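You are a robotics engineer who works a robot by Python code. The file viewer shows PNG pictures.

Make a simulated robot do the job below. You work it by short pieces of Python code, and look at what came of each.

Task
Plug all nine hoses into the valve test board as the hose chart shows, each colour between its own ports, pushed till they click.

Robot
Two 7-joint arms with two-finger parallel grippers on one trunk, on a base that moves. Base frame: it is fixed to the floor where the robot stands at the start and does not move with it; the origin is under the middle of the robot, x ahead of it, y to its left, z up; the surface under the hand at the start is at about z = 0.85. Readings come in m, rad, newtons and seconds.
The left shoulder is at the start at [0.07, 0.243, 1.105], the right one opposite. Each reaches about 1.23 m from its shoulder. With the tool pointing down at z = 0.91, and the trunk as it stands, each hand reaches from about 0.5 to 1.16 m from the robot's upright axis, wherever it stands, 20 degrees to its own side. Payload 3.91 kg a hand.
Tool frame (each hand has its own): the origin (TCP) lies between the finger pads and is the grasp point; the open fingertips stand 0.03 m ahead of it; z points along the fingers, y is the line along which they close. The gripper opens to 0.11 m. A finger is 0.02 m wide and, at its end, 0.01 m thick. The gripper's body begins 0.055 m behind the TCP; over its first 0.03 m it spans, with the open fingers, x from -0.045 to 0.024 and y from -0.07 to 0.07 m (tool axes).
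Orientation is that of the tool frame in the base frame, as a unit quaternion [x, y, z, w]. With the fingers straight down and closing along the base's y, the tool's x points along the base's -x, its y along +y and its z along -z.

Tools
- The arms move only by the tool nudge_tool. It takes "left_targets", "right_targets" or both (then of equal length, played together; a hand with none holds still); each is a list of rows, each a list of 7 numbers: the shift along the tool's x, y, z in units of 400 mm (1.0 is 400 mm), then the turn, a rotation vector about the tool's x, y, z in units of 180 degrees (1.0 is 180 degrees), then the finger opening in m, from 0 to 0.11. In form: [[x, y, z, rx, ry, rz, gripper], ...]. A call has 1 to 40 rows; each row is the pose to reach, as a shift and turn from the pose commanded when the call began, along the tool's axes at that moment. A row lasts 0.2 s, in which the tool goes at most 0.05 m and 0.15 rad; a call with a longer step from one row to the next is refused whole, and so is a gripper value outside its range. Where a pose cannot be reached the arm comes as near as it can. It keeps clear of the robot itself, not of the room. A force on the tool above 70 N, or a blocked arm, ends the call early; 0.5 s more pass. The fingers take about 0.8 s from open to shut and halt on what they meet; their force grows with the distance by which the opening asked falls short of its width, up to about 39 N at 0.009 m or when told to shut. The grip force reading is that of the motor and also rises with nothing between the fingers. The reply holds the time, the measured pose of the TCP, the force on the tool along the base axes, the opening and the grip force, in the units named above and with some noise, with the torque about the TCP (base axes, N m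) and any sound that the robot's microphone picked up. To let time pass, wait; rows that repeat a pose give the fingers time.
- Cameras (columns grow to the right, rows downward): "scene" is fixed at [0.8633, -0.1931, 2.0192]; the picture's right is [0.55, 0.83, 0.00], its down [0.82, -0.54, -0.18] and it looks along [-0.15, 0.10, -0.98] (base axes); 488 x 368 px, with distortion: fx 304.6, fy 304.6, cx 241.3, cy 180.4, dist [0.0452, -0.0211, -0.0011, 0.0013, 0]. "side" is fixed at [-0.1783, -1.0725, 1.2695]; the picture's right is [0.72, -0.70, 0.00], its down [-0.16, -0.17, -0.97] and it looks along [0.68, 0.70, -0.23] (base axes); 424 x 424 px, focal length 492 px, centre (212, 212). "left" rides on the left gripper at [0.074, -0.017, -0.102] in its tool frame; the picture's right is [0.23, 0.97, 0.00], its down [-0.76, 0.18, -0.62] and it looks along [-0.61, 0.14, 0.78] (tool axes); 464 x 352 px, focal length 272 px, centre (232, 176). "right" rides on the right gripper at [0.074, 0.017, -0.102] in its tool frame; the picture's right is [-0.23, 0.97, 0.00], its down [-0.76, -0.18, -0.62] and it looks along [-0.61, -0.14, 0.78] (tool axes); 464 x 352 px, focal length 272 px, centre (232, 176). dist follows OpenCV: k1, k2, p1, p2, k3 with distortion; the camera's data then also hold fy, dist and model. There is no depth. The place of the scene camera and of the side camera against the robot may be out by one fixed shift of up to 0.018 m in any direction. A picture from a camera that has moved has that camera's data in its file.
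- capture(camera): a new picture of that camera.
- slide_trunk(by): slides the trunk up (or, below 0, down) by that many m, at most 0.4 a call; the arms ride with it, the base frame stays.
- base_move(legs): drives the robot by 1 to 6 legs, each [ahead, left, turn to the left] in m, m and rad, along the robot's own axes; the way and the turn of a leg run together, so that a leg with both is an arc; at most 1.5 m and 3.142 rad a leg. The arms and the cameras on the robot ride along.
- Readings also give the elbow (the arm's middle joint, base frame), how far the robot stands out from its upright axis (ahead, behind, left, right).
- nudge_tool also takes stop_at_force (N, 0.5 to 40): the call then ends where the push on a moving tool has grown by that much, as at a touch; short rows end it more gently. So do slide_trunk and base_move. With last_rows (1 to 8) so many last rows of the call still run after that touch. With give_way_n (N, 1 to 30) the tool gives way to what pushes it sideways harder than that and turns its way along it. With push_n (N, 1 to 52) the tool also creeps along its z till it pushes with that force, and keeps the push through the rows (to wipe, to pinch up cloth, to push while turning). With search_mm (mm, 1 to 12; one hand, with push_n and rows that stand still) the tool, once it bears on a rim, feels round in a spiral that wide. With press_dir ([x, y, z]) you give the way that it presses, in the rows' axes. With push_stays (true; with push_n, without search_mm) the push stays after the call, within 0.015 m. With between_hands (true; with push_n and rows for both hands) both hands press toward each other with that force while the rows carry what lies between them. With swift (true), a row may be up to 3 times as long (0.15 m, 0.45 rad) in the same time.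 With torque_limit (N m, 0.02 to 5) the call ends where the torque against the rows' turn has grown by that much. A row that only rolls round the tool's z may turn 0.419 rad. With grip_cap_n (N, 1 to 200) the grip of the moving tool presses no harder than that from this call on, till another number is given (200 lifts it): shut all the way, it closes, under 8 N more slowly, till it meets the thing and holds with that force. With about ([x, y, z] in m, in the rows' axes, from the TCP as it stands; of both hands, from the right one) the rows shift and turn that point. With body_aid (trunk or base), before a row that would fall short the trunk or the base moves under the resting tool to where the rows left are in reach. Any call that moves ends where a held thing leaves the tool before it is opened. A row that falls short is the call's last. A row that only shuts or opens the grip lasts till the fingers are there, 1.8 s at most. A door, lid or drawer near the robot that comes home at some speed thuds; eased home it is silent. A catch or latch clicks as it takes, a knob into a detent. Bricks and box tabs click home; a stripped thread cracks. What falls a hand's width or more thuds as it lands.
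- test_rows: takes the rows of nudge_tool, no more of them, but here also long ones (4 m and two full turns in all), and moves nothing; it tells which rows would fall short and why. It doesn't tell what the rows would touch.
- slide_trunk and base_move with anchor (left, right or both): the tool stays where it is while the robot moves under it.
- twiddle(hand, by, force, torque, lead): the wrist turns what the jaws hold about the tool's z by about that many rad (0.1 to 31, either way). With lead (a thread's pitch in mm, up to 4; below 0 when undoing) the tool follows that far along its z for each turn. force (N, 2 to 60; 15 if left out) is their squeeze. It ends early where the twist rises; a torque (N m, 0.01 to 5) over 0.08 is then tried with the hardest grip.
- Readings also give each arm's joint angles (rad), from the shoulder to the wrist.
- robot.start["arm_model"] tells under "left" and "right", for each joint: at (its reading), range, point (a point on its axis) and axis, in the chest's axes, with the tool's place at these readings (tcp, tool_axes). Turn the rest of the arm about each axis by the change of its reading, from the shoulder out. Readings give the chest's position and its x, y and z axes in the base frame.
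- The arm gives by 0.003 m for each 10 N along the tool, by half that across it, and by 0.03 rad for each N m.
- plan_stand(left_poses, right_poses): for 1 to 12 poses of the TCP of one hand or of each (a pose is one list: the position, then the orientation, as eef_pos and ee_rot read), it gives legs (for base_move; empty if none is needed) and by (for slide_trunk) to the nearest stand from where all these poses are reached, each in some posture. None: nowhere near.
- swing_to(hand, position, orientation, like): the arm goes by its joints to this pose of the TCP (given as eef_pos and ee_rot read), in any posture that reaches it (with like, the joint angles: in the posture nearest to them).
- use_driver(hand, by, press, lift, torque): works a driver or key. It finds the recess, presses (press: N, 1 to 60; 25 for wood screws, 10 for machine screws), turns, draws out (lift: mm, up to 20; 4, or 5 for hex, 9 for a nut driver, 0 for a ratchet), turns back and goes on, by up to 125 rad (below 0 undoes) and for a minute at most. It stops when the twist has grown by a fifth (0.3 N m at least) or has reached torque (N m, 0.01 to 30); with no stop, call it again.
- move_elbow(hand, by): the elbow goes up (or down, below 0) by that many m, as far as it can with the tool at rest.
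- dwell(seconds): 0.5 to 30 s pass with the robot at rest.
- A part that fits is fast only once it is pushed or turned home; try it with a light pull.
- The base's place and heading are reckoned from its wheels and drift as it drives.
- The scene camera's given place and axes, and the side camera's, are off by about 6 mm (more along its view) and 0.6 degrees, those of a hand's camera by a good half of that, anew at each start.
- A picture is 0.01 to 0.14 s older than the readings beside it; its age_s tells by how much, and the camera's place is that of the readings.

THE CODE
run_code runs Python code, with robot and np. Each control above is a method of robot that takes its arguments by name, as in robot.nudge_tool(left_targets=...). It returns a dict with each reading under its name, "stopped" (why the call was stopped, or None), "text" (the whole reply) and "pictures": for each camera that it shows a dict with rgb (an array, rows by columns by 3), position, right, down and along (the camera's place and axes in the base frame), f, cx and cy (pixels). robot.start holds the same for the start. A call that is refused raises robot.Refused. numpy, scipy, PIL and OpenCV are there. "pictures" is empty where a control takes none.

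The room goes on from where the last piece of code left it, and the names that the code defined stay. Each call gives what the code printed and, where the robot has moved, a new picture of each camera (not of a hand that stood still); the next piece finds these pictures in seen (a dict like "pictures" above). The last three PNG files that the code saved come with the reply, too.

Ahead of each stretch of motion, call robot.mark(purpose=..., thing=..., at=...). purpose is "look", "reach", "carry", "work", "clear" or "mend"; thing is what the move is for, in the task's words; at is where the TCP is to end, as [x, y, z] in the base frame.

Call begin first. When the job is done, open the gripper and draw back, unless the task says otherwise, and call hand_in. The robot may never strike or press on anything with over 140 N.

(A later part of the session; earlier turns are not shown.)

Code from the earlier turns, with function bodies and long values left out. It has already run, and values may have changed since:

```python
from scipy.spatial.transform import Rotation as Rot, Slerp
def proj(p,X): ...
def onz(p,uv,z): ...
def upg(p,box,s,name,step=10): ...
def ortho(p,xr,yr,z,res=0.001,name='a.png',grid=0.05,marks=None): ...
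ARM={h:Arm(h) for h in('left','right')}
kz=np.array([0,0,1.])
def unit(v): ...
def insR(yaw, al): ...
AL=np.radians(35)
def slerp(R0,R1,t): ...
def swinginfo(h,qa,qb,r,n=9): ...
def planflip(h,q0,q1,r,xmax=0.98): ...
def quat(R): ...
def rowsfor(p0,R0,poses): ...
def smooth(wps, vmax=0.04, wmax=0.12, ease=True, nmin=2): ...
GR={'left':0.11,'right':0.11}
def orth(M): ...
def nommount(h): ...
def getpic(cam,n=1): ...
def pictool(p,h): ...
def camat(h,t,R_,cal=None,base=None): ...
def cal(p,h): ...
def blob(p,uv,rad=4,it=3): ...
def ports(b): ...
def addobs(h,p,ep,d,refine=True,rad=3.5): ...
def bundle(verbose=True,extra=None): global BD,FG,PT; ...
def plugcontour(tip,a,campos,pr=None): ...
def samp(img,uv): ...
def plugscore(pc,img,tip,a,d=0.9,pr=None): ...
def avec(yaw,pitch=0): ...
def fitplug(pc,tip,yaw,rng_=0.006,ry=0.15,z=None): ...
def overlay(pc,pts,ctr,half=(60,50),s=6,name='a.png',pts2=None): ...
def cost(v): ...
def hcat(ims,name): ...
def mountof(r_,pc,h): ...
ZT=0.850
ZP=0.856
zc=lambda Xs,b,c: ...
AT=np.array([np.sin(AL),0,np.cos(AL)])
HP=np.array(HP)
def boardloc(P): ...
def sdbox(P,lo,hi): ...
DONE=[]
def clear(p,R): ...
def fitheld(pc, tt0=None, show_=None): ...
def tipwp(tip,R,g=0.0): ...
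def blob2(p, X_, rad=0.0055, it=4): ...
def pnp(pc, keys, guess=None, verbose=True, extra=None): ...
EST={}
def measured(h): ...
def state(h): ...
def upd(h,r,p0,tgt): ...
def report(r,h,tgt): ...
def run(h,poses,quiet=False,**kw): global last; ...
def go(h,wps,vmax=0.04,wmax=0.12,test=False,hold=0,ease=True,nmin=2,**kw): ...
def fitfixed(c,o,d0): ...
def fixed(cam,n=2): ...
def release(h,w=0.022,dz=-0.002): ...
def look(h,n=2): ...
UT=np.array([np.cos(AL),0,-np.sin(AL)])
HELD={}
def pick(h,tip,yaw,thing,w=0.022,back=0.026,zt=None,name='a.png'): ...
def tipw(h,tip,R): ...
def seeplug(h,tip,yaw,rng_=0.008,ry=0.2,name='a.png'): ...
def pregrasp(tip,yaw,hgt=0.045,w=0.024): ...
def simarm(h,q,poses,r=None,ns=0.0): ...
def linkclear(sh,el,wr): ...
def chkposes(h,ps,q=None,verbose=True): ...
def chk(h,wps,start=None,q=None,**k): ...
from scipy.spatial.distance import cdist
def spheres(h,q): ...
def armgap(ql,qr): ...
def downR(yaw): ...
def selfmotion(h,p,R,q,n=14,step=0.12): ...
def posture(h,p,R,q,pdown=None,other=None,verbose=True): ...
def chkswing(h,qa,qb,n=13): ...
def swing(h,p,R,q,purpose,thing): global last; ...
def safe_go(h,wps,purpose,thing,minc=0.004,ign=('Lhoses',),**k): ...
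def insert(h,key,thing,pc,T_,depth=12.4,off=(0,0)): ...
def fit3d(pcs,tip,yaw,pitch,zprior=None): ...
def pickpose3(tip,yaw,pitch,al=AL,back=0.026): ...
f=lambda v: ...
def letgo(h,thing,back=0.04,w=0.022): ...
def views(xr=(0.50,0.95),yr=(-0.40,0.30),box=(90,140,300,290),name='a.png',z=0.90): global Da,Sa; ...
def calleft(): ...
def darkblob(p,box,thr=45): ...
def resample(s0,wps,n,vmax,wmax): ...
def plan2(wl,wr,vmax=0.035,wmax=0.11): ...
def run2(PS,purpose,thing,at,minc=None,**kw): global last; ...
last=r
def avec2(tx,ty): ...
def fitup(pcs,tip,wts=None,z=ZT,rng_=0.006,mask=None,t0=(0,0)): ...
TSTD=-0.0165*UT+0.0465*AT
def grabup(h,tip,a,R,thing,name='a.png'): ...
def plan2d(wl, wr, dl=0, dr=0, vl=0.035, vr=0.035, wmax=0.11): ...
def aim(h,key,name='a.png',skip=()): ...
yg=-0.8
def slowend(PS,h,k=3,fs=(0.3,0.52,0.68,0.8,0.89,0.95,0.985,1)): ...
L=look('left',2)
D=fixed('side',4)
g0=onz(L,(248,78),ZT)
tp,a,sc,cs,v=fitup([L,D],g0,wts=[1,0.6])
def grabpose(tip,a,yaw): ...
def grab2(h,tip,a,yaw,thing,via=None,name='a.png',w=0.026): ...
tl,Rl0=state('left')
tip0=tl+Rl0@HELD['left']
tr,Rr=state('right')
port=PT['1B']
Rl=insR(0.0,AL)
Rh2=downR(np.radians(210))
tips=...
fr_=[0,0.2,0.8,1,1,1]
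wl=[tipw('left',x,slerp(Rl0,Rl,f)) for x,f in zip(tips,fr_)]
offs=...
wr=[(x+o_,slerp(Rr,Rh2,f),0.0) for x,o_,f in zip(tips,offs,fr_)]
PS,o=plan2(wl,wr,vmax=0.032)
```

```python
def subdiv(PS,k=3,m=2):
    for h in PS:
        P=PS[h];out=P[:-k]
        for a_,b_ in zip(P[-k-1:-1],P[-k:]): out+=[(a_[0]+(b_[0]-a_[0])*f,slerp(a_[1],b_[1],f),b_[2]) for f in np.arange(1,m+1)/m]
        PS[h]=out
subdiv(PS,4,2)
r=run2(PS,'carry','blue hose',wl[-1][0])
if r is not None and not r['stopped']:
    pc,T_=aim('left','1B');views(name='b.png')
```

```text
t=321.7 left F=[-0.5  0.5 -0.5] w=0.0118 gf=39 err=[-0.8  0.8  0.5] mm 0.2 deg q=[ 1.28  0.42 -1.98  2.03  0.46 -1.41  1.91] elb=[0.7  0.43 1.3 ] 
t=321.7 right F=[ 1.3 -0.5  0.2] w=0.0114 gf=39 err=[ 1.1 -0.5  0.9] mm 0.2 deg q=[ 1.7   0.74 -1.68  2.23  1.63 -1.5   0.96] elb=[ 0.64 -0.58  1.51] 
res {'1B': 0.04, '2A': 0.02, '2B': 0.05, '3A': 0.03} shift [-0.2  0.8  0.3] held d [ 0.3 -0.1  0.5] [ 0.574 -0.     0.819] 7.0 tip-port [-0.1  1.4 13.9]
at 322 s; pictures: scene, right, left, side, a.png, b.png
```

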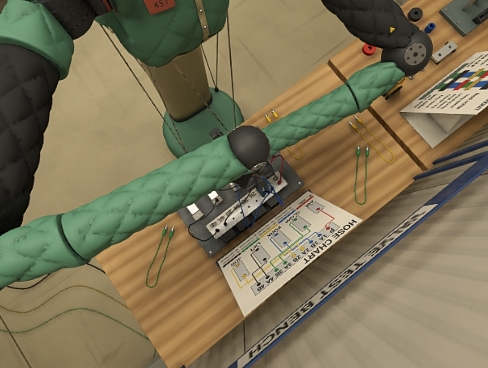

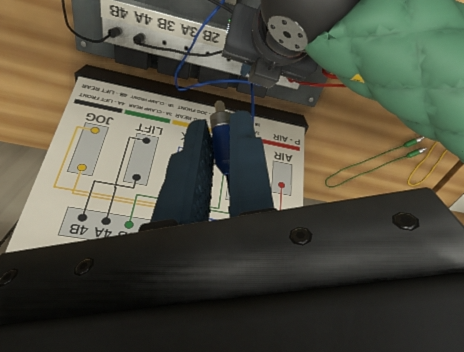

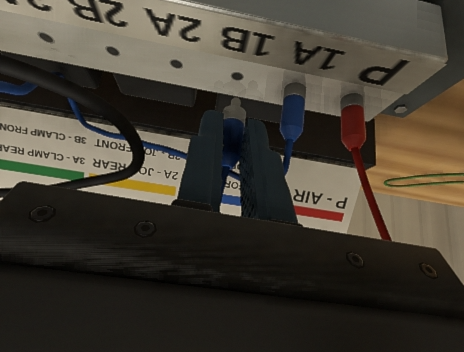

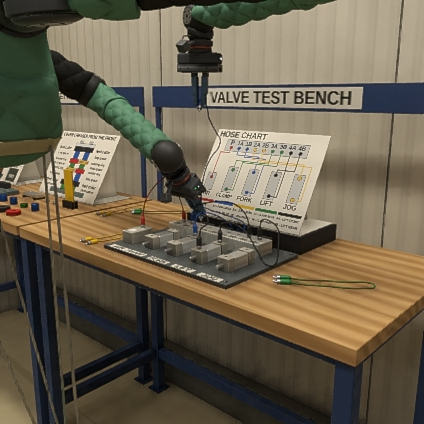

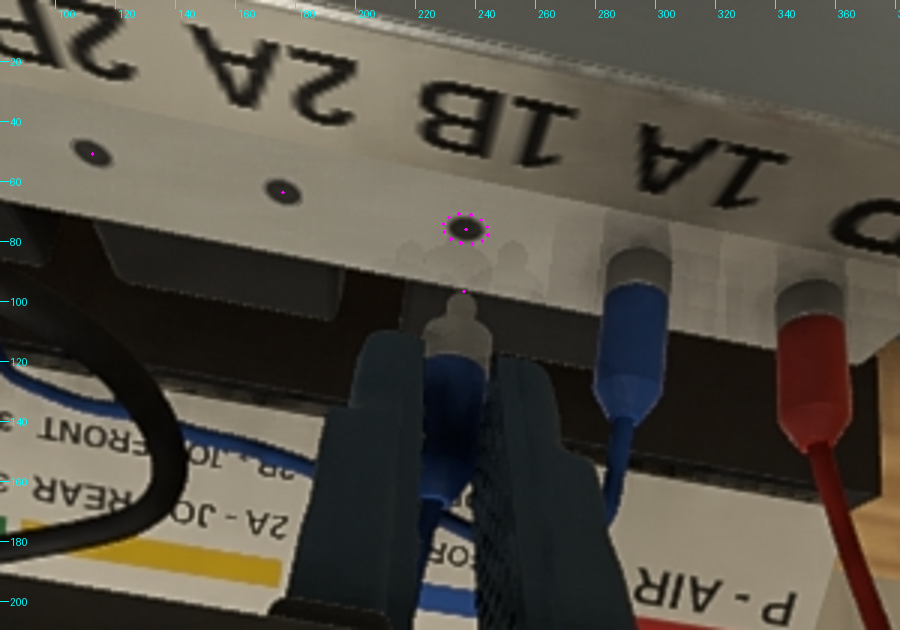

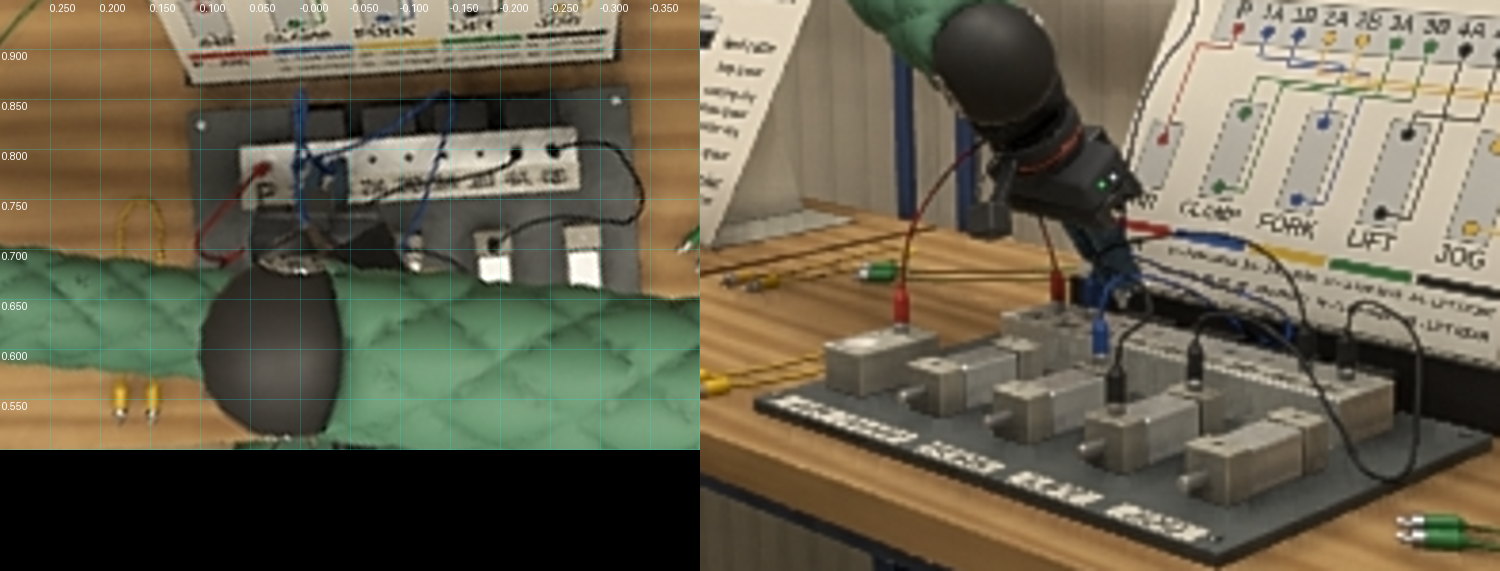

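```python
ok=insert('left','1B','blue hose',pc,T_)
if ok: letgo('left','blue hose');views()
```

```text
t=325.1 left F=[ 0.4  3.8 10.9] w=0.0118 gf=39 err=[ 0.  -1.5  1.7] mm 0.5 deg q=[ 1.26  0.41 -2.    2.    0.43 -1.39  1.92] elb=[0.7  0.43 1.28] 
NO CLEAN SNAP
at 325 s; pictures: scene, left, side
```

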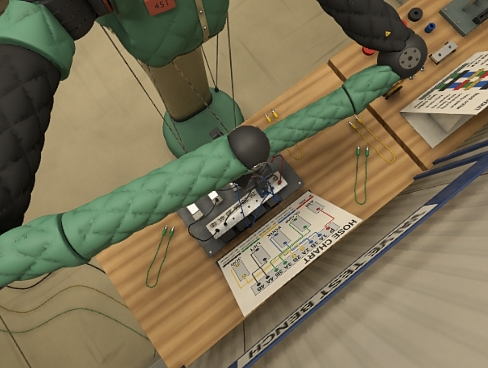

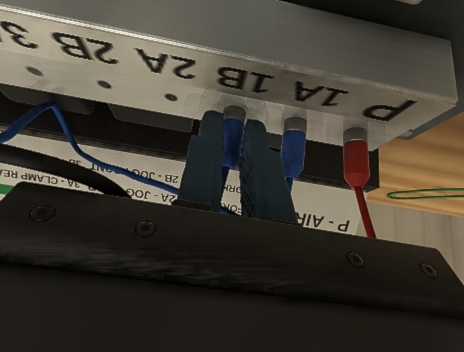

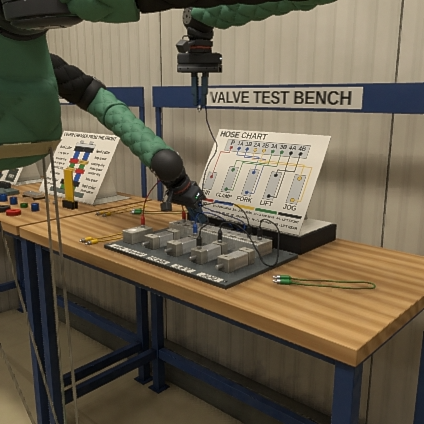

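```python
pc2=pnp(look('left',3),['2A','2B','3A'],verbose=True);t,Rr=pc2['tool'];T2,aa,sc=fitheld(pc2,HELD['left'])
print('tip-port',((t+Rr@HELD['left']-PT['1B'])*1e3).round(1),'refit',((T2-HELD['left'])*1e3).round(1),aa.round(3));print(last['text'])
upg(pc2,(170,70,390,200),6,'a.png',10)
```

```text
2A [-6.3  0.6] 6.4 111 
    2B [-6.4  2.2] 6.0 122 
    3A [-6.3  3.7] 6.5 87 
  pnp d [ 0.4  0.1  3.5  1.1 -0.1 -0.4] sd [0.4 0.1 0.3] res 0.5
tip-port [ 0.5  0.  -8.6] refit [-0.3  0.1 -0.4] [0.574 0.001 0.819]
t: 325.1
left_eef_pos: [0.7712, -0.0381, 0.9348]
left_ee_rot: [0.001, 0.953, -0.001, 0.304]
left_ft_force: [0.4, 3.8, 10.9]
left_moment: [0.12, -0.16, 0.01]
left_gripper_width: 0.0118
left_gripper_force: 39.2
left_joint angles: [1.264, 0.414, -1.997, 2.002, 0.426, -1.389, 1.916]
left_elbow: [0.6987, 0.4257, 1.2834]
right_eef_pos: [0.7345, -0.0917, 1.2789]
right_ee_rot: [-0.257, 0.966, 0.0, 0.001]
right_ft_force: [-0.2, 0.6, 0.3]
right_moment: [0.0, 0.03, 0.03]
right_gripper_width: 0.0114
right_gripper_force: 38.8
right_joint angles: [1.709, 0.738, -1.672, 2.231, 1.635, -1.501, 0.962]
right_elbow: [0.6437, -0.5816, 1.5046]
left joints allow a turn about the tool's z of: [5.411, -2.618]
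trunk travel left (down, up): [-0.899, 0.041]
robot x, y, heading: [0.1496, -0.0007, -0.001]
stands out: [0.649, 0.27, 0.515, 0.662]
chest position: [0.1609, -0.0046, 1.4517]
chest axes: [[1.0, -0.0024, -0.0089], [0.0025, 1.0, 0.0008], [0.0089, -0.0008, 1.0]]
at 325 s; pictures: a.png
```

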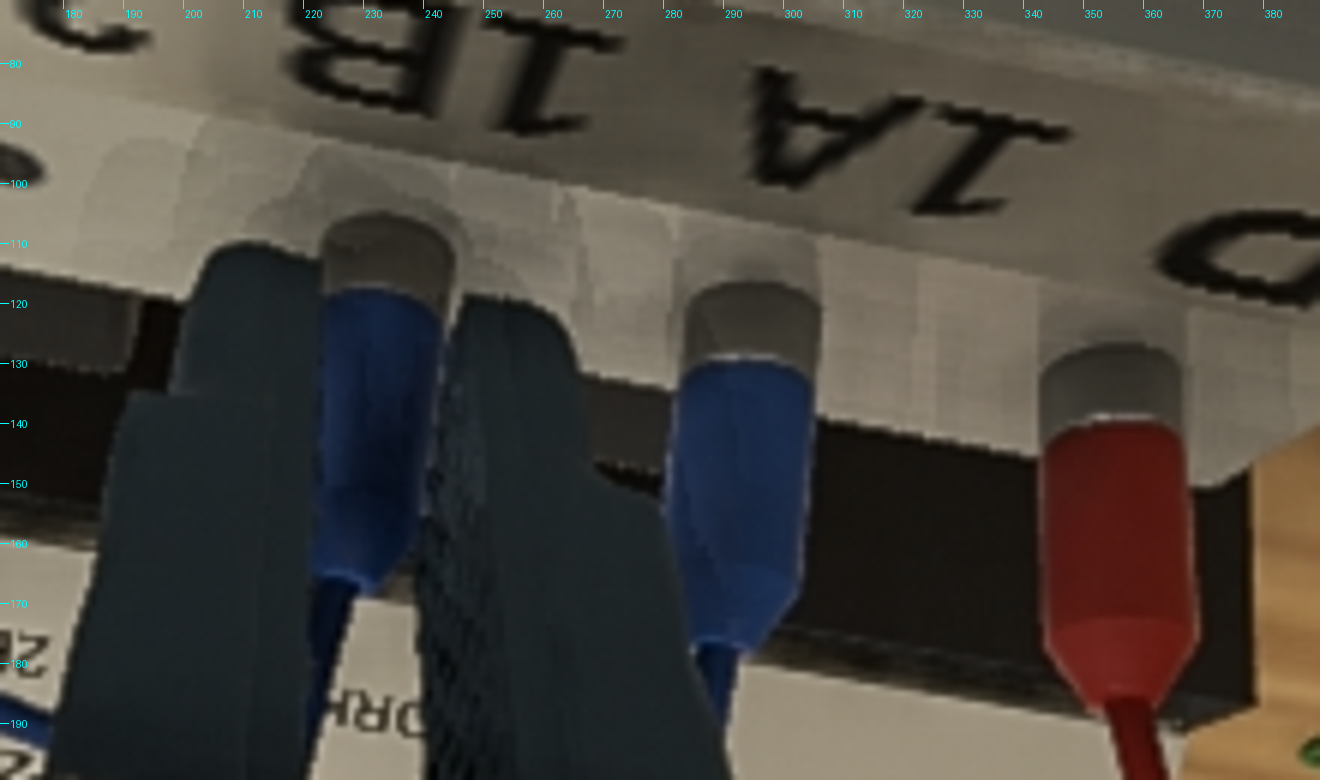

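```python
def pushmore(h,key,thing,d=2.4):
    t,Rn=state(h);F=np.array(last[h+'_ft_force']);sh=np.r_[np.clip(F[:2]*0.15e-3,-0.001,0.001),0]
    robot.mark(purpose='work',thing=thing,at=(t-0.002*kz).round(3).tolist())
    poses=[(t+sh-x*1e-3*kz,Rn,0) for x in(0.3*d,0.6*d,d,d)];r=run(h,poses,stop_at_force=14)
    if 'snap' not in r['text']: print('STILL NO SNAP');return False
    t=state(h)[0] if r['stopped'] else poses[-1][0];EST[h]=(t,Rn)
    return pulltest(h,key)
def pulltest(h,key):
    t,Rn=state(h);up_=(last[h+'_ft_force'][2]+5.5)/2.6*1e-3
    r=run(h,[(t+f*up_*kz,Rn,0) for f in (0.5,0.85,1,1)]);EST[h]=(t+up_*kz,Rn)
    ok=r[h+'_ft_force'][2]<-2
    if ok: DONE.append(key)
    print('holds' if ok else 'CHECK');return ok
ok=pushmore('left','1B','blue hose')
if ok: letgo('left','blue hose');views()
```

```text
t=326.0 left F=[ 3.4  1.9 12. ] w=0.0118 gf=39 err=[ 0.3 -2.3  4.2] mm 0.5 deg q=[ 1.26  0.41 -2.    2.    0.42 -1.39  1.92] elb=[0.7  0.42 1.28] ['heard: snap']
t=326.9 left F=[ 2.  -1.4 -8.5] w=0.0118 gf=39 err=[ 0.2 -2.3 -4.1] mm 0.5 deg q=[ 1.26  0.42 -1.99  2.    0.43 -1.38  1.91] elb=[0.7  0.43 1.28] 
holds
t=328.6 left F=[ 0.4  0.4 -1.1] w=0.0222 gf=0 err=[-0.2 -1.2  0.1] mm 0.5 deg q=[ 1.29  0.43 -1.98  2.08  0.46 -1.44  1.93] elb=[0.7  0.43 1.3 ]
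at 329 s; pictures: scene, left, side, a.png
```

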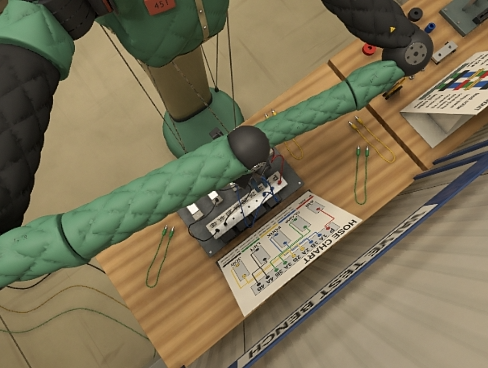

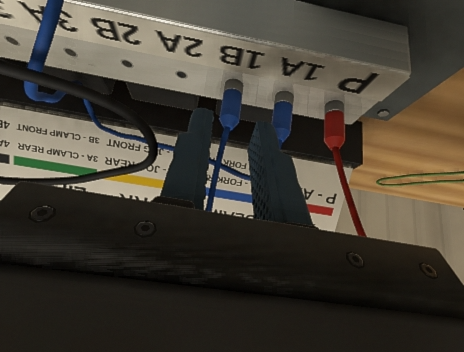

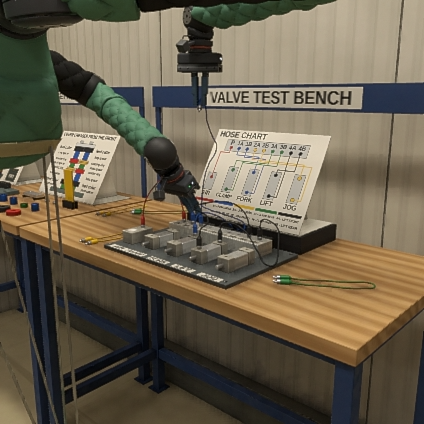

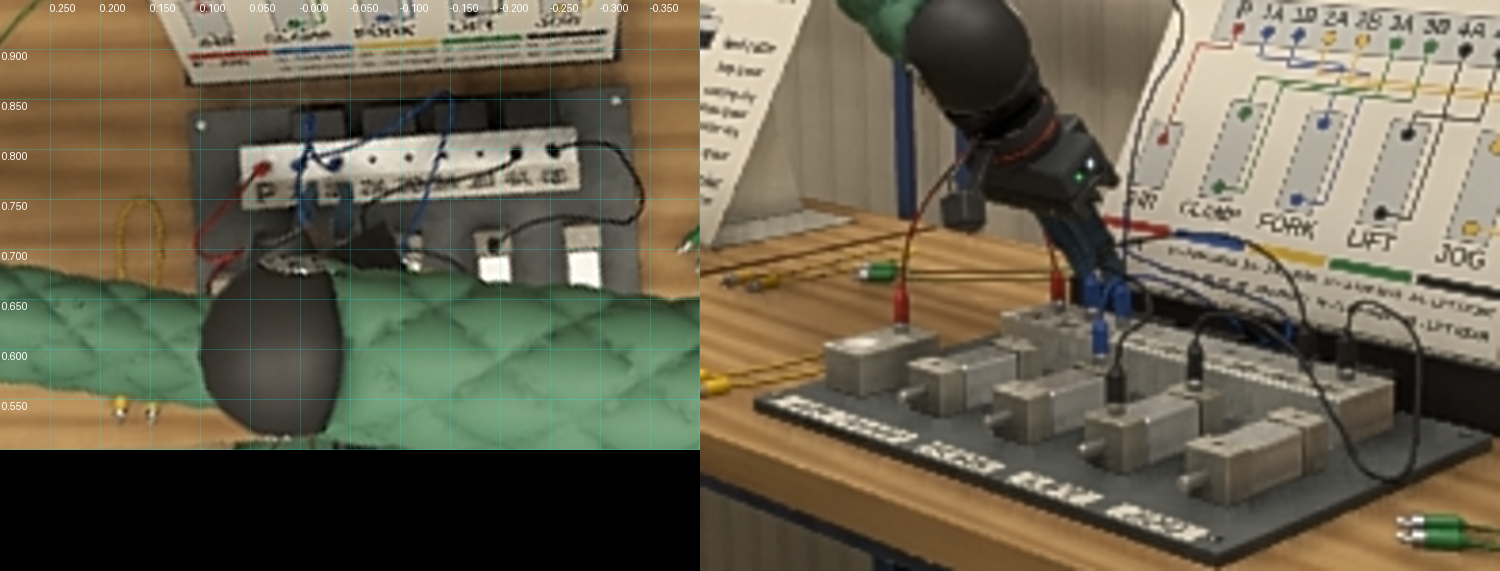

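```python
def pulltest(h,key):
    t,Rn=state(h);up_=(last[h+'_ft_force'][2]+5.0)/3.0*1e-3
    r=run(h,[(t+f*up_*kz,Rn,0) for f in (0.5,0.85,1,1)]);EST[h]=(t+up_*kz,Rn)
    ok=r[h+'_ft_force'][2]<-2
    if ok: DONE.append(key)
    print('holds' if ok else 'CHECK');return ok
def insert(h,key,thing,pc,T_,depth=13.3,off=(0,0)):
    port=PT[key];EST[h]=pc['tool'];t,Rr=EST[h];HELD[h]=T_
    a=Rr@AT;Rn=Rot.from_rotvec(np.cross(a,-kz)).as_matrix()@Rr
    w=port+[off[0],off[1],0]-Rn@T_;hgt=(t+Rr@T_-port)[2]*1e3
    robot.mark(purpose='work',thing=thing,at=(w-0.009*kz).round(3).tolist())
    hs=list(np.linspace(hgt,4,max(2,int(np.ceil((hgt-4)/4))+1))[1:])
    poses=[(w+d*1e-3*kz,Rn,0) for d in hs+list(np.linspace(2.5,-depth,12))]
    r=run(h,poses,stop_at_force=22)
    if 'snap' not in r['text'] or r['stopped']: print('NO CLEAN SNAP');return False
    EST[h]=poses[-1][:2];return pulltest(h,key)
def dens(P,n=6): P=np.array(P);return np.vstack([np.linspace(a,b,n,endpoint=False) for a,b in zip(P,P[1:])]+[P[-1:]])
ARCH={'red':dens([(0.652,0.069,0.935),(0.658,0.067,1.0),(0.69,0.055,1.05),(0.72,0.04,1.11),(0.745,0.05,1.04),(0.778,0.04,0.98),(0.784,0.035,0.935)])}
def archgap(h,PS_=None,sim=None):
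    out={}
    for k,A in ARCH.items():
        g=[]
        for s,(p,R,_) in zip(sim[1:],PS_):
            c,rad=spheres(h,s[0]);m=np.linalg.norm(c-p,axis=1)>0.17
            fp=p+np.array([[x,y,z] for x in(-0.01,0.01) for y in(-0.024,0.024) for z in(-0.04,-0.02,0,0.015,0.03)])@R.T
            g.append(min((cdist(c[m],A)-rad[m,None]).min(),cdist(np.vstack([p+HP@R.T,fp]),A).min()))
        out[k]=(round(float(min(g)),3),int(np.argmin(g)))
    return out
def archchk(PS):
    for h in PS:
        S=(*state(h),GR[h]);chkposes(h,[S]+PS[h],verbose=False);print(h,'arches',archgap(h,PS[h],chkposes.sim))
Sa=fixed('scene',3);ortho(Sa,(0.48,1.06),(0.10,0.56),ZP,0.0006,'a.png')
tg=np.array([0.83,0.39,ZP]);ygr=np.radians(140);pg=pregrasp(tg,ygr)
tl,Rl0=state('left');Rv=downR(np.radians(175))
wl=[(tl-0.07*Rl0[:,2],Rl0,0.024),(np.array([0.60,-0.02,1.035]),slerp(Rl0,Rv,0.7),0.024),(np.array([0.575,0.09,1.02]),Rv,0.024),(np.array([0.64,0.23,1.02]),slerp(Rv,pg[0][1],0.3),0.024)]+pg
tr,Rr=state('right');Rf=insR(-0.1,AL);port=PT['FF']
wr=[(np.array([0.67,-0.125,1.16]),slerp(Rr,Rf,0.35),0.0),tipw('right',port+[0,0,0.07],slerp(Rr,Rf,0.85)),tipw('right',port+[0,0,0.035],Rf),tipw('right',port+[0,0,0.014],Rf)]
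PS,o=plan2d(wl,wr,dr=9,vl=0.035,vr=0.025);print({a:round(float(b),3) for a,b in o.items() if b<0.06});archchk(PS)
```

```text
left clear {} jmargin 0.10 j6 ikerr 0.0002 end [ 1.38  0.57 -2.11  1.31  1.64 -1.86  0.07] elb [0.68 0.5  1.34] min elb z 1.30
right clear {} jmargin 0.01 j4 ikerr 0.0001 end [ 1.13  0.68 -2.06  2.39  0.2  -1.63  2.04] elb [ 0.61 -0.56  1.25] min elb z 1.25
rows 25 gap 0.078 at 1, end 0.391
{'wall': 0.059, 'tipbench': 0.045}
left arches {'red': (0.016, 1)}
right arches {'red': (0.121, 23)}
at 329 s; pictures: a.png
```

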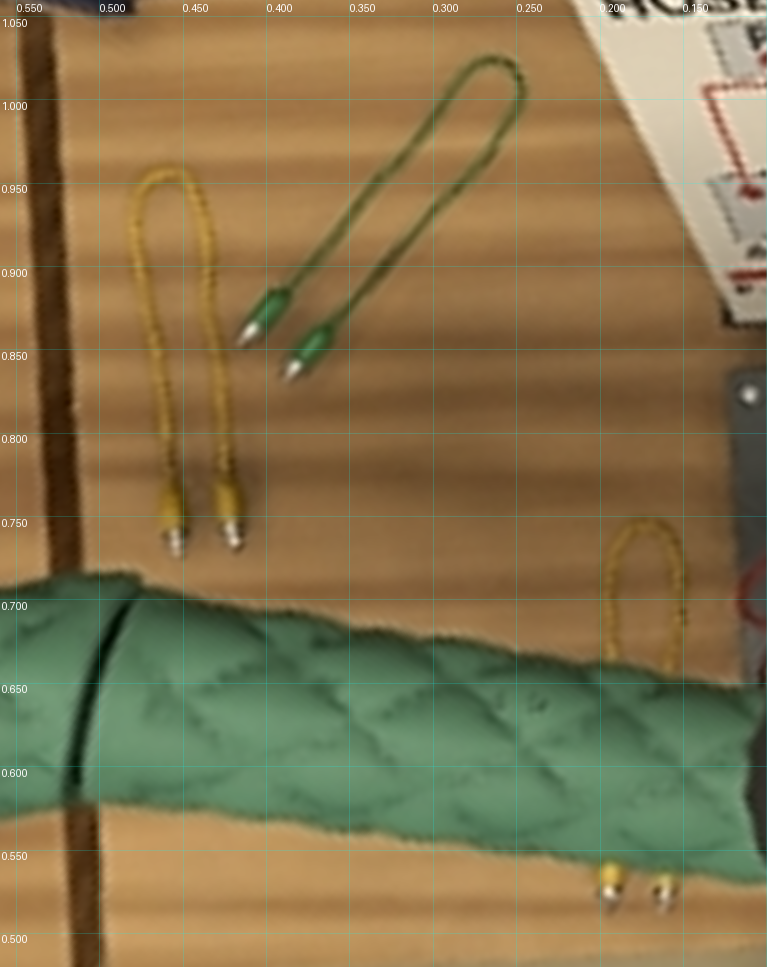

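```python
Rf=insR(-0.2,AL)
wr=[(np.array([0.675,-0.115,1.16]),slerp(Rr,Rf,0.25),0.0),tipw('right',port+[0.005,0,0.075],slerp(Rr,Rf,0.62)),tipw('right',port+[0,0,0.035],slerp(Rr,Rf,0.92)),tipw('right',port+[0,0,0.014],Rf)]
PS,o=plan2d(wl,wr,dr=9,vl=0.035,vr=0.022);print({a:round(float(b),3) for a,b in o.items() if b<0.06});archchk(PS)
mg=min((ARM['right'].hi-s[0]).min() for s in chkposes.sim);print(mg)
if mg>0.04 and o['gap']>0.05:
    r=run2(PS,'carry','blue hose',wr[-1][0])
    if r is not None and not r['stopped']:
        pc,T_=aim('right','FF');views(name='b.png')
```

```text
left clear {} jmargin 0.10 j6 ikerr 0.0002 end [ 1.38  0.57 -2.11  1.31  1.64 -1.86  0.07] elb [0.68 0.5  1.34] min elb z 1.30
right clear {} jmargin 0.06 j4 ikerr 0.0000 end [ 1.12  0.65 -2.04  2.38  0.24 -1.69  2.12] elb [ 0.62 -0.55  1.24] min elb z 1.24
rows 27 gap 0.078 at 1, end 0.381
{'wall': 0.059, 'tipbench': 0.045}
left arches {'red': (0.016, 1)}
right arches {'red': (0.115, 25)}
0.06345171556774698
t=335.2 left F=[ 0.   0.  -0.7] w=0.0234 gf=0 err=[-1.  -0.8 -0.4] mm 0.3 deg q=[ 1.37  0.58 -2.1   1.31  1.64 -1.86  0.08] elb=[0.68 0.5  1.34] 
t=335.2 right F=[-0.2 -0.5  0. ] w=0.0114 gf=39 err=[ 0.2 -2.2  0.6] mm 0.1 deg q=[ 1.1   0.67 -2.03  2.37  0.22 -1.69  2.1 ] elb=[ 0.61 -0.56  1.24] 
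res {'2A': 0.04, '2B': 0.04, 'CF': 0.06, 'CR': 0.05, 'FF': 0.09, 'JF': 0.06} shift [0.8 1.2 0.2] held d [ 0.3 -0.1  0.4] [ 0.574 -0.002  0.819] 7.3 tip-port [ 0.8 -0.2 14.1]
at 335 s; pictures: scene, right, left, side, a.png, b.png
```

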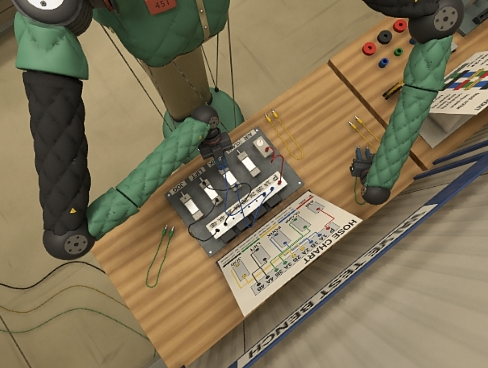

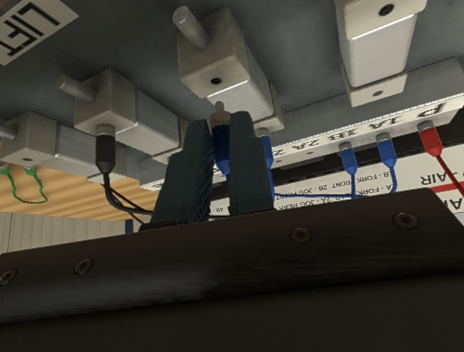

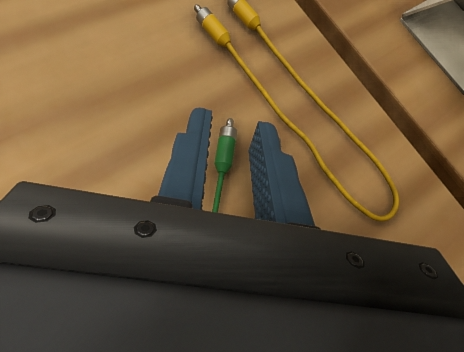

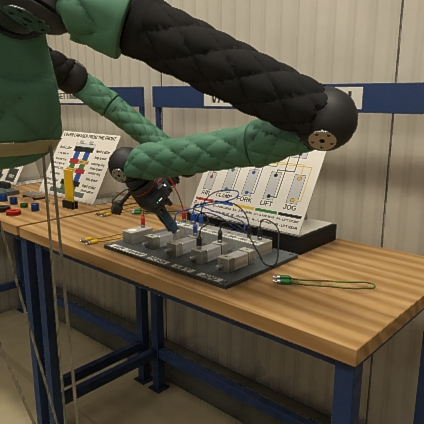

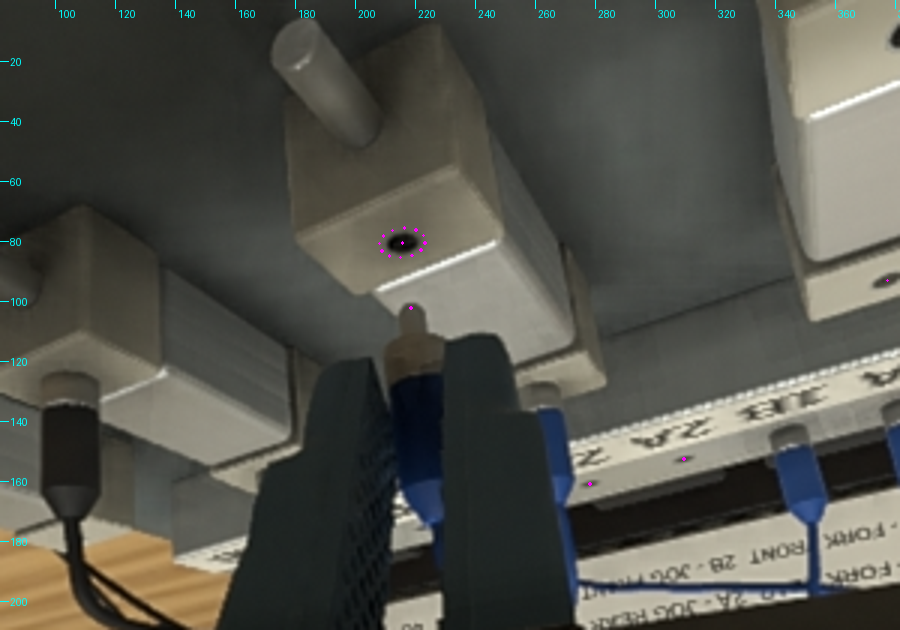

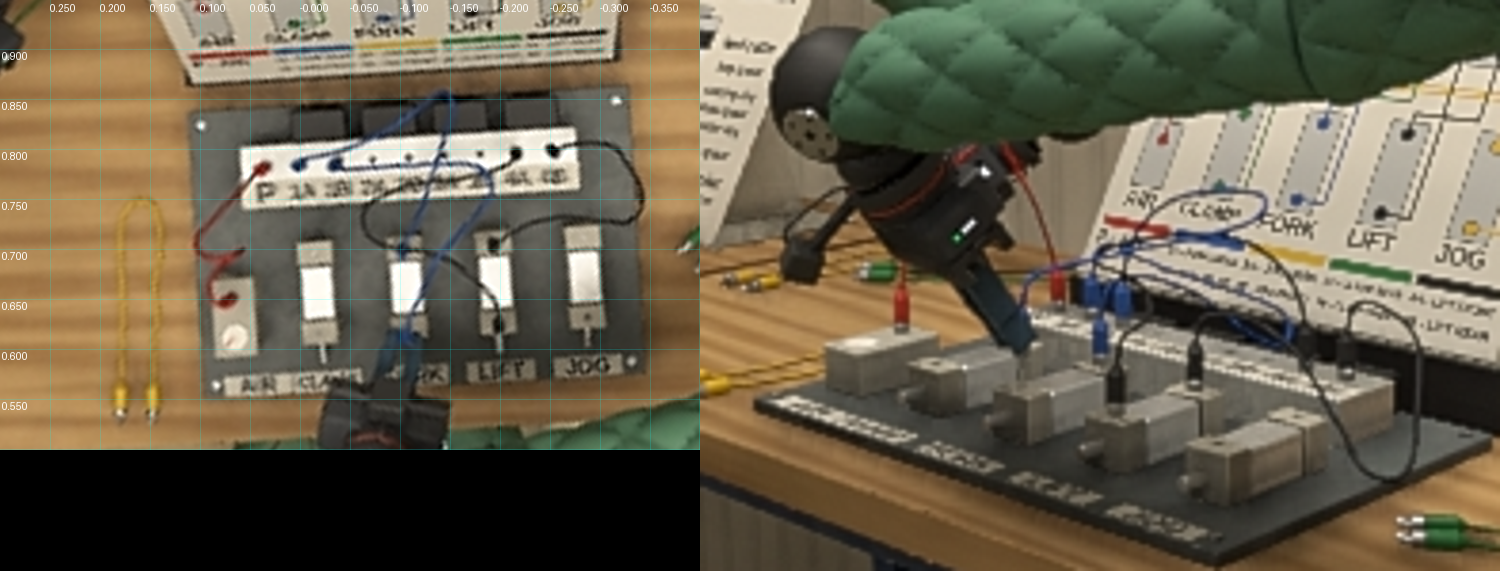

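```python
ok=insert('right','FF','blue hose',pc,T_)
if ok: letgo('right','blue hose',back=0.035);views()
tg1,yg1=seeplug('left',tg,ygr,name='b.png')
```

```text
t=338.6 right F=[-0.5 -5.6 10.6] w=0.0114 gf=39 err=[-0.7 -1.9  2.7] mm 0.5 deg q=[ 1.08  0.66 -2.04  2.33  0.18 -1.67  2.11] elb=[ 0.6  -0.55  1.23] ['heard: snap']
t=339.5 right F=[-0.2 -2.4 -6.5] w=0.0114 gf=39 err=[-0.3 -2.1 -2.2] mm 0.2 deg q=[ 1.08  0.66 -2.04  2.34  0.19 -1.66  2.11] elb=[ 0.6  -0.55  1.23] 
holds
t=341.2 right F=[ 0.7 -1.1  0.3] w=0.0216 gf=0 err=[-0.5  0.6 -0.2] mm 0.1 deg q=[ 1.08  0.65 -2.03  2.4   0.21 -1.74  2.12] elb=[ 0.61 -0.55  1.23] 
plug [0.8322 0.3937 0.856 ] 137.9 7.2
at 341 s; pictures: scene, right, side, a.png, b.png
```

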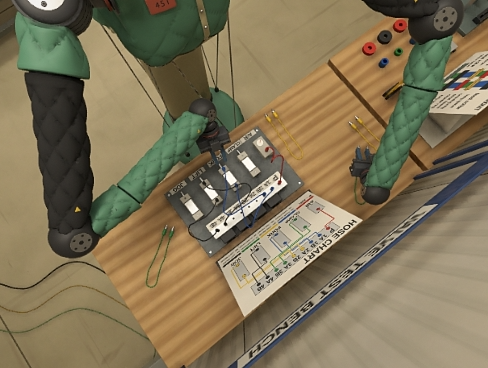

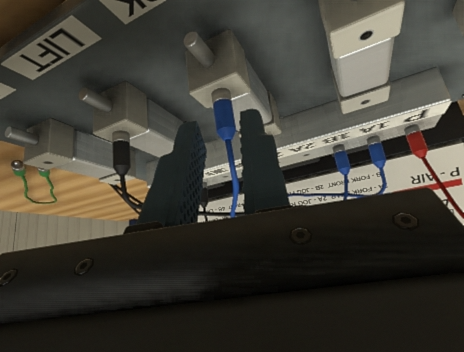

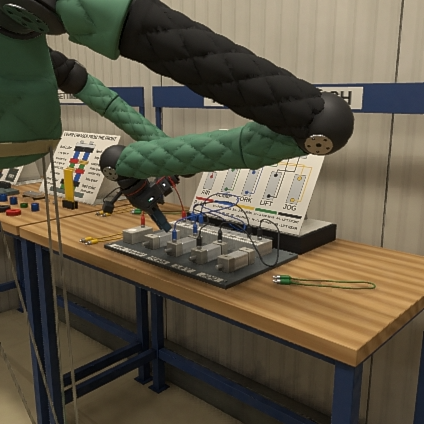

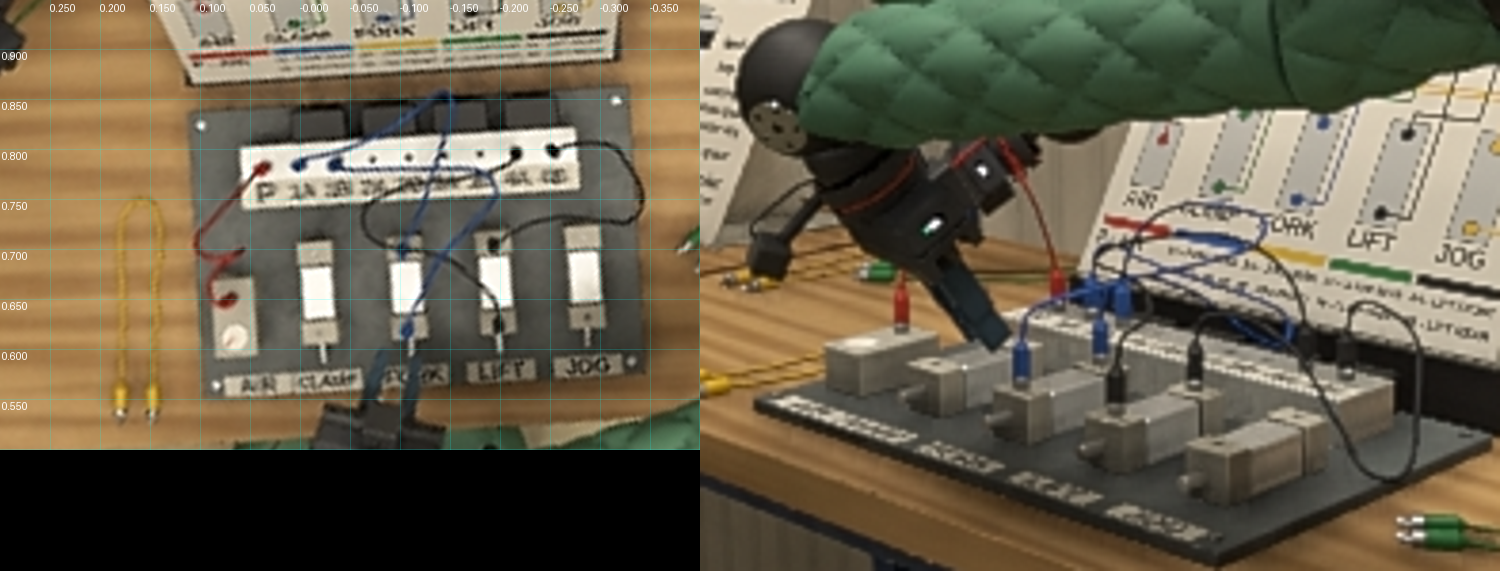

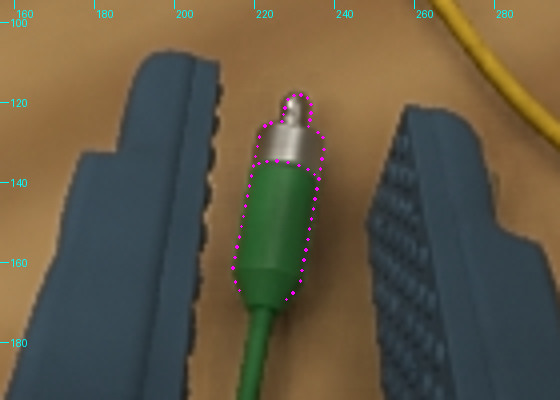

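```python
ok=pick('left',tg1,yg1,'green hose');print(ok,DONE)
Sa=fixed('scene',6);Da=fixed('side',6)
ortho(Sa,(0.58,0.90),(-0.36,0.10),0.97,0.0004,'b.png');upg(Da,(160,190,290,270),10,'c.png',10)
```

```text
t=344.4 left F=[-0.9 -0.9  0.5] w=0.0212 gf=0 err=[-0.1  0.5  5.4] mm 0.5 deg q=[ 1.32  0.56 -2.11  1.27  1.58 -1.82  0.04] elb=[0.68 0.5  1.32] ["stopped in row 14 (left hand): the force on the tool changed by as much as was asked; the commanded pose now lies on the row's line, as far along as the tool got"]
  touch at 0.3 mm
t=345.8 left F=[ 0.1  0.5 -0.1] w=0.0109 gf=38 err=[0.3 0.2 0.8] mm 0.4 deg q=[ 1.32  0.56 -2.11  1.26  1.58 -1.82  0.04] elb=[0.68 0.5  1.32] 
  held [ 9.1  0.2 46.1] s=43.0 [ 0.574 -0.002  0.819] 6.9
True ['4B', 'LR', '1A', 'FR', 'P', 'AIR', '4A', 'LF', '1B', 'FF']
at 346 s; pictures: scene, left, side, a.png, b.png, c.png
```

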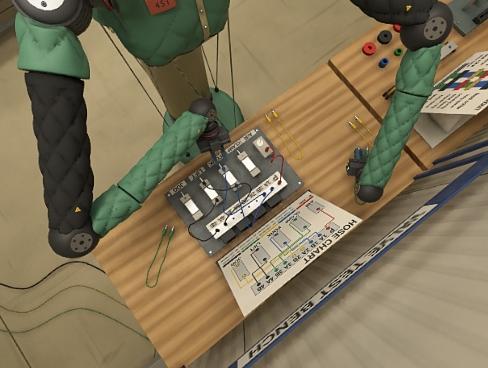

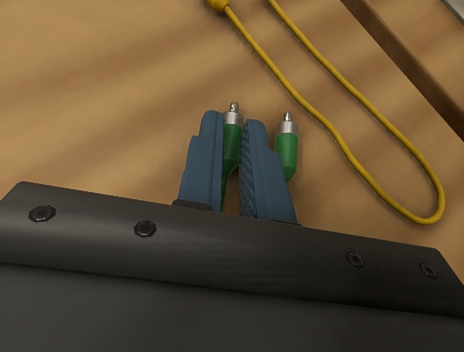

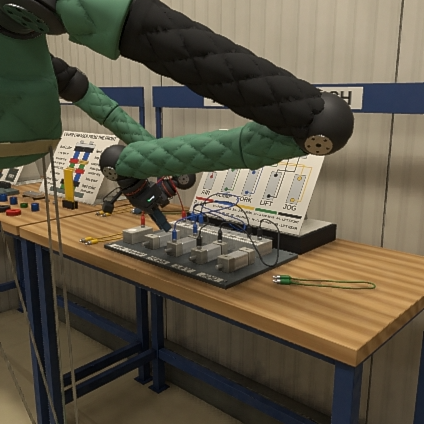

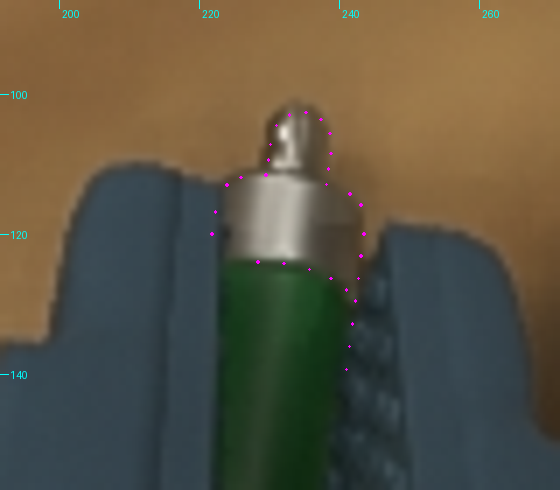

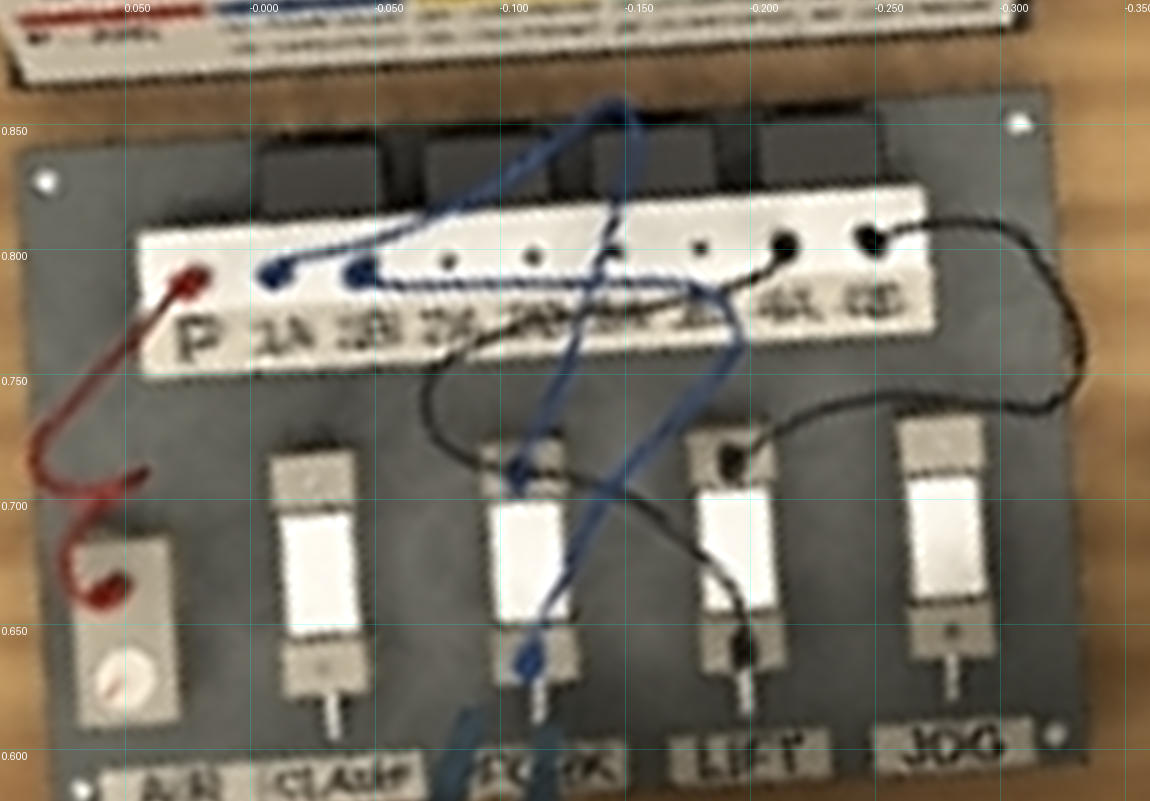

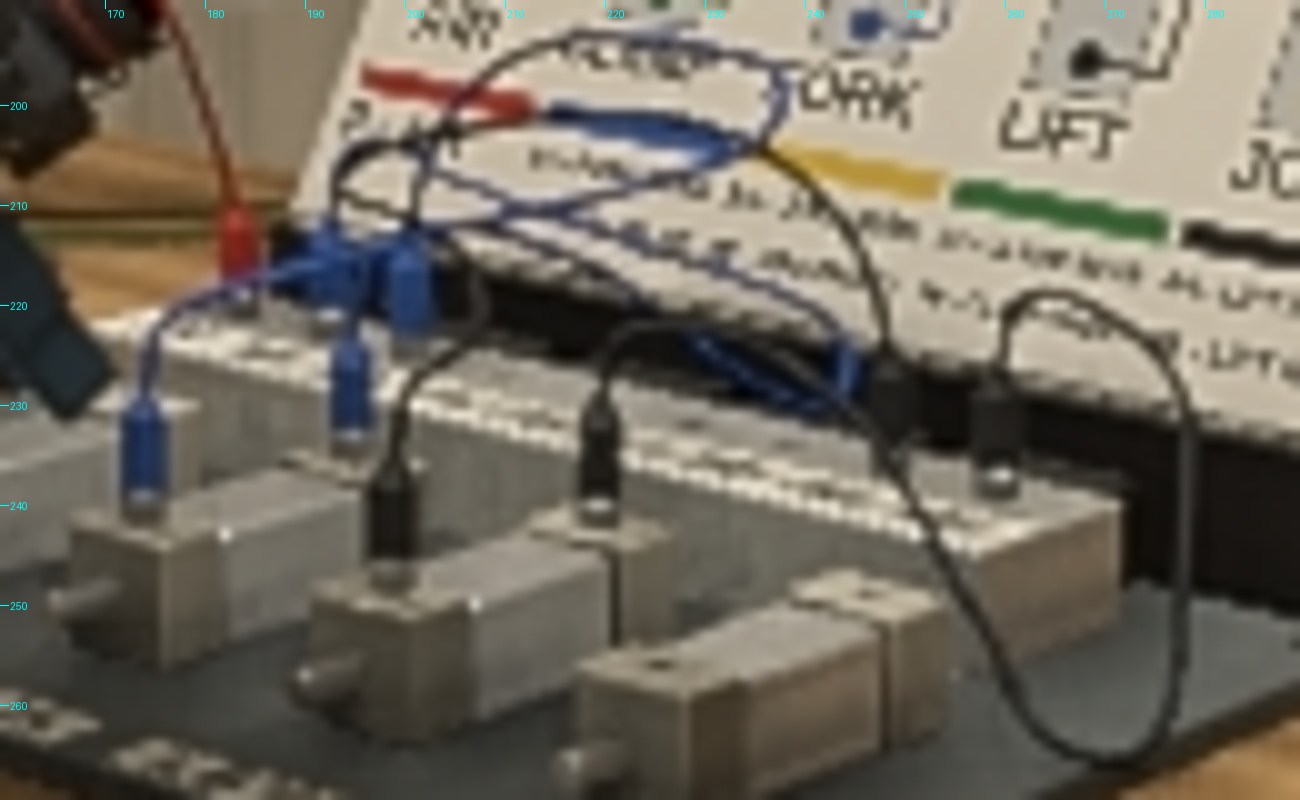

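```python
tl,Rl0=state('left');tr,Rr=state('right')
for sp,yg in[((0.68,0.28),0.7),((0.68,0.28),0.4),((0.72,0.30),0.5),((0.72,0.30),0.8),((0.66,0.30),0.8)]:
    spot=np.array([*sp,ZT]);Rg=insR(yg,AL);pg_=spot-Rg@TSTD
    wr=[(np.array([0.565,-0.04,0.985]),slerp(Rr,Rg,0.2),0.026),(np.array([0.565,0.11,0.985]),slerp(Rr,Rg,0.7),0.03),(pg_-0.07*avec(yg)+0.05*kz,Rg,0.03),(pg_,Rg,0.03)]
    print(sp,yg);S=(tr,Rr,GR['right']);ps=smooth([S]+wr,0.03);chkposes('right',[S]+ps);print('   ',archgap('right',ps,chkposes.sim),len(ps))
```

```text
(0.68, 0.28) 0.7
right clear {'tipbench': 0.016} jmargin 0.08 j4 ikerr 0.0001 end [ 1.19  0.06 -2.03  1.83  0.4  -1.12  1.5 ] elb [ 0.72 -0.25  1.24] min elb z 1.23
    {'red': (0.025, 14)} 16
(0.68, 0.28) 0.4
right clear {'tipbench': 0.016} jmargin 0.09 j4 ikerr 0.0002 end [ 1.1   0.03 -1.96  1.8   0.38 -1.35  1.69] elb [ 0.7  -0.23  1.2 ] min elb z 1.20
    {'red': (0.034, 15)} 17
(0.72, 0.3) 0.5
right clear {'tipbench': 0.016} jmargin 0.09 j4 ikerr 0.0002 end [ 1.14  0.02 -1.96  1.73  0.42 -1.22  1.57] elb [ 0.71 -0.22  1.22] min elb z 1.22
    {'red': (0.011, 16)} 18
(0.72, 0.3) 0.8
right clear {'tipbench': 0.016} jmargin 0.08 j4 ikerr 0.0001 end [ 1.23  0.05 -2.03  1.75  0.47 -0.97  1.38] elb [ 0.73 -0.24  1.26] min elb z 1.23
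    {'red': (-0.003, 15)} 17
(0.66, 0.3) 0.8
right clear {'tipbench': 0.016} jmargin 0.08 j4 ikerr 0.0001 end [ 1.2   0.03 -2.05  1.83  0.41 -1.07  1.45] elb [ 0.72 -0.23  1.24] min elb z 1.23
    {'red': (0.03, 14)} 16
at 346 s; pictures: none, as the robot has not moved
```

```python
spot=np.array([0.685,0.285,ZT]);yg=0.5;Rg=insR(yg,AL);pg_=spot-Rg@TSTD
Rh=downR(np.radians(138));ph=spot-0.06*avec(np.radians(-42));ph[2]=1.249
wl=[(tl+0.03*kz,Rl0,0.0),(np.array([0.77,0.36,1.04]),slerp(Rl0,Rh,0.6),0.0),(ph+[0.02,0.01,-0.06],Rh,0.0),(ph+[0,0,-0.025],Rh,0.0),(ph,Rh,0.0)]
wr=[(np.array([0.565,-0.04,0.985]),slerp(Rr,Rg,0.2),0.026),(np.array([0.565,0.11,0.985]),slerp(Rr,Rg,0.7),0.03),(pg_-0.07*avec(yg)+0.05*kz,Rg,0.03)]
PS,o=plan2d(wl,wr,dr=8,vl=0.025,vr=0.025);print({a:round(float(b),3) for a,b in o.items() if b<0.06})
slowend(PS,'left',k=2,fs=(0.25,0.43,0.57,0.68,0.77,0.85,0.91,0.96,1));archchk(PS)
print(np.round([np.linalg.norm(b[0]-a[0]) for a,b in zip(PS['left'],PS['left'][1:])],3))
if o['gap']>0.05:
    r=run2(PS,'carry','green hose',ph)
    L=look('right');D=fixed('side',2);hcat([upg(L,(100,0,364,230),3,None,20),upg(D,(60,100,200,260),4,None,0)],'a.png')
```

```text
left clear {'bench': 0.021, 'tipbench': 0.001} jmargin 0.06 j4 ikerr 0.0002 end [ 1.76  1.33 -1.79  2.46  1.56 -1.51  0.39] elb [0.39 0.76 1.48] min elb z 1.32
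right clear {} jmargin 0.09 j4 ikerr 0.0001 end [ 1.15  0.07 -1.98  2.    0.38 -1.41  1.68] elb [ 0.71 -0.25  1.22] min elb z 1.22
rows 24 gap 0.146 at 23, end 0.146
{'bench': 0.021, 'tipbench': 0.001}
left arches {'red': (0.223, 5)}
right arches {'red': (0.061, 15)}
[0.024 0.024 0.024 0.024 0.024 0.024 0.024 0.024 0.024 0.024 0.024 0.024
 0.024 0.024 0.024 0.024 0.024 0.009 0.006 0.005 0.004 0.003 0.003 0.002
 0.002 0.001]
t=352.3 left F=[ 0.3  0.3 -0.1] w=0.0109 gf=39 err=[-0.4 -1.  -0.3] mm 0.2 deg q=[ 1.74  1.32 -1.78  2.46  1.56 -1.51  0.4 ] elb=[0.39 0.75 1.47] 
t=352.3 right F=[ 0.6  0.  -0.5] w=0.0293 gf=0 err=[-0.7 -2.   1.7] mm 0.3 deg q=[ 1.15  0.08 -1.98  2.    0.37 -1.42  1.68] elb=[ 0.71 -0.26  1.22]
at 353 s; pictures: scene, right, left, side, a.png
```

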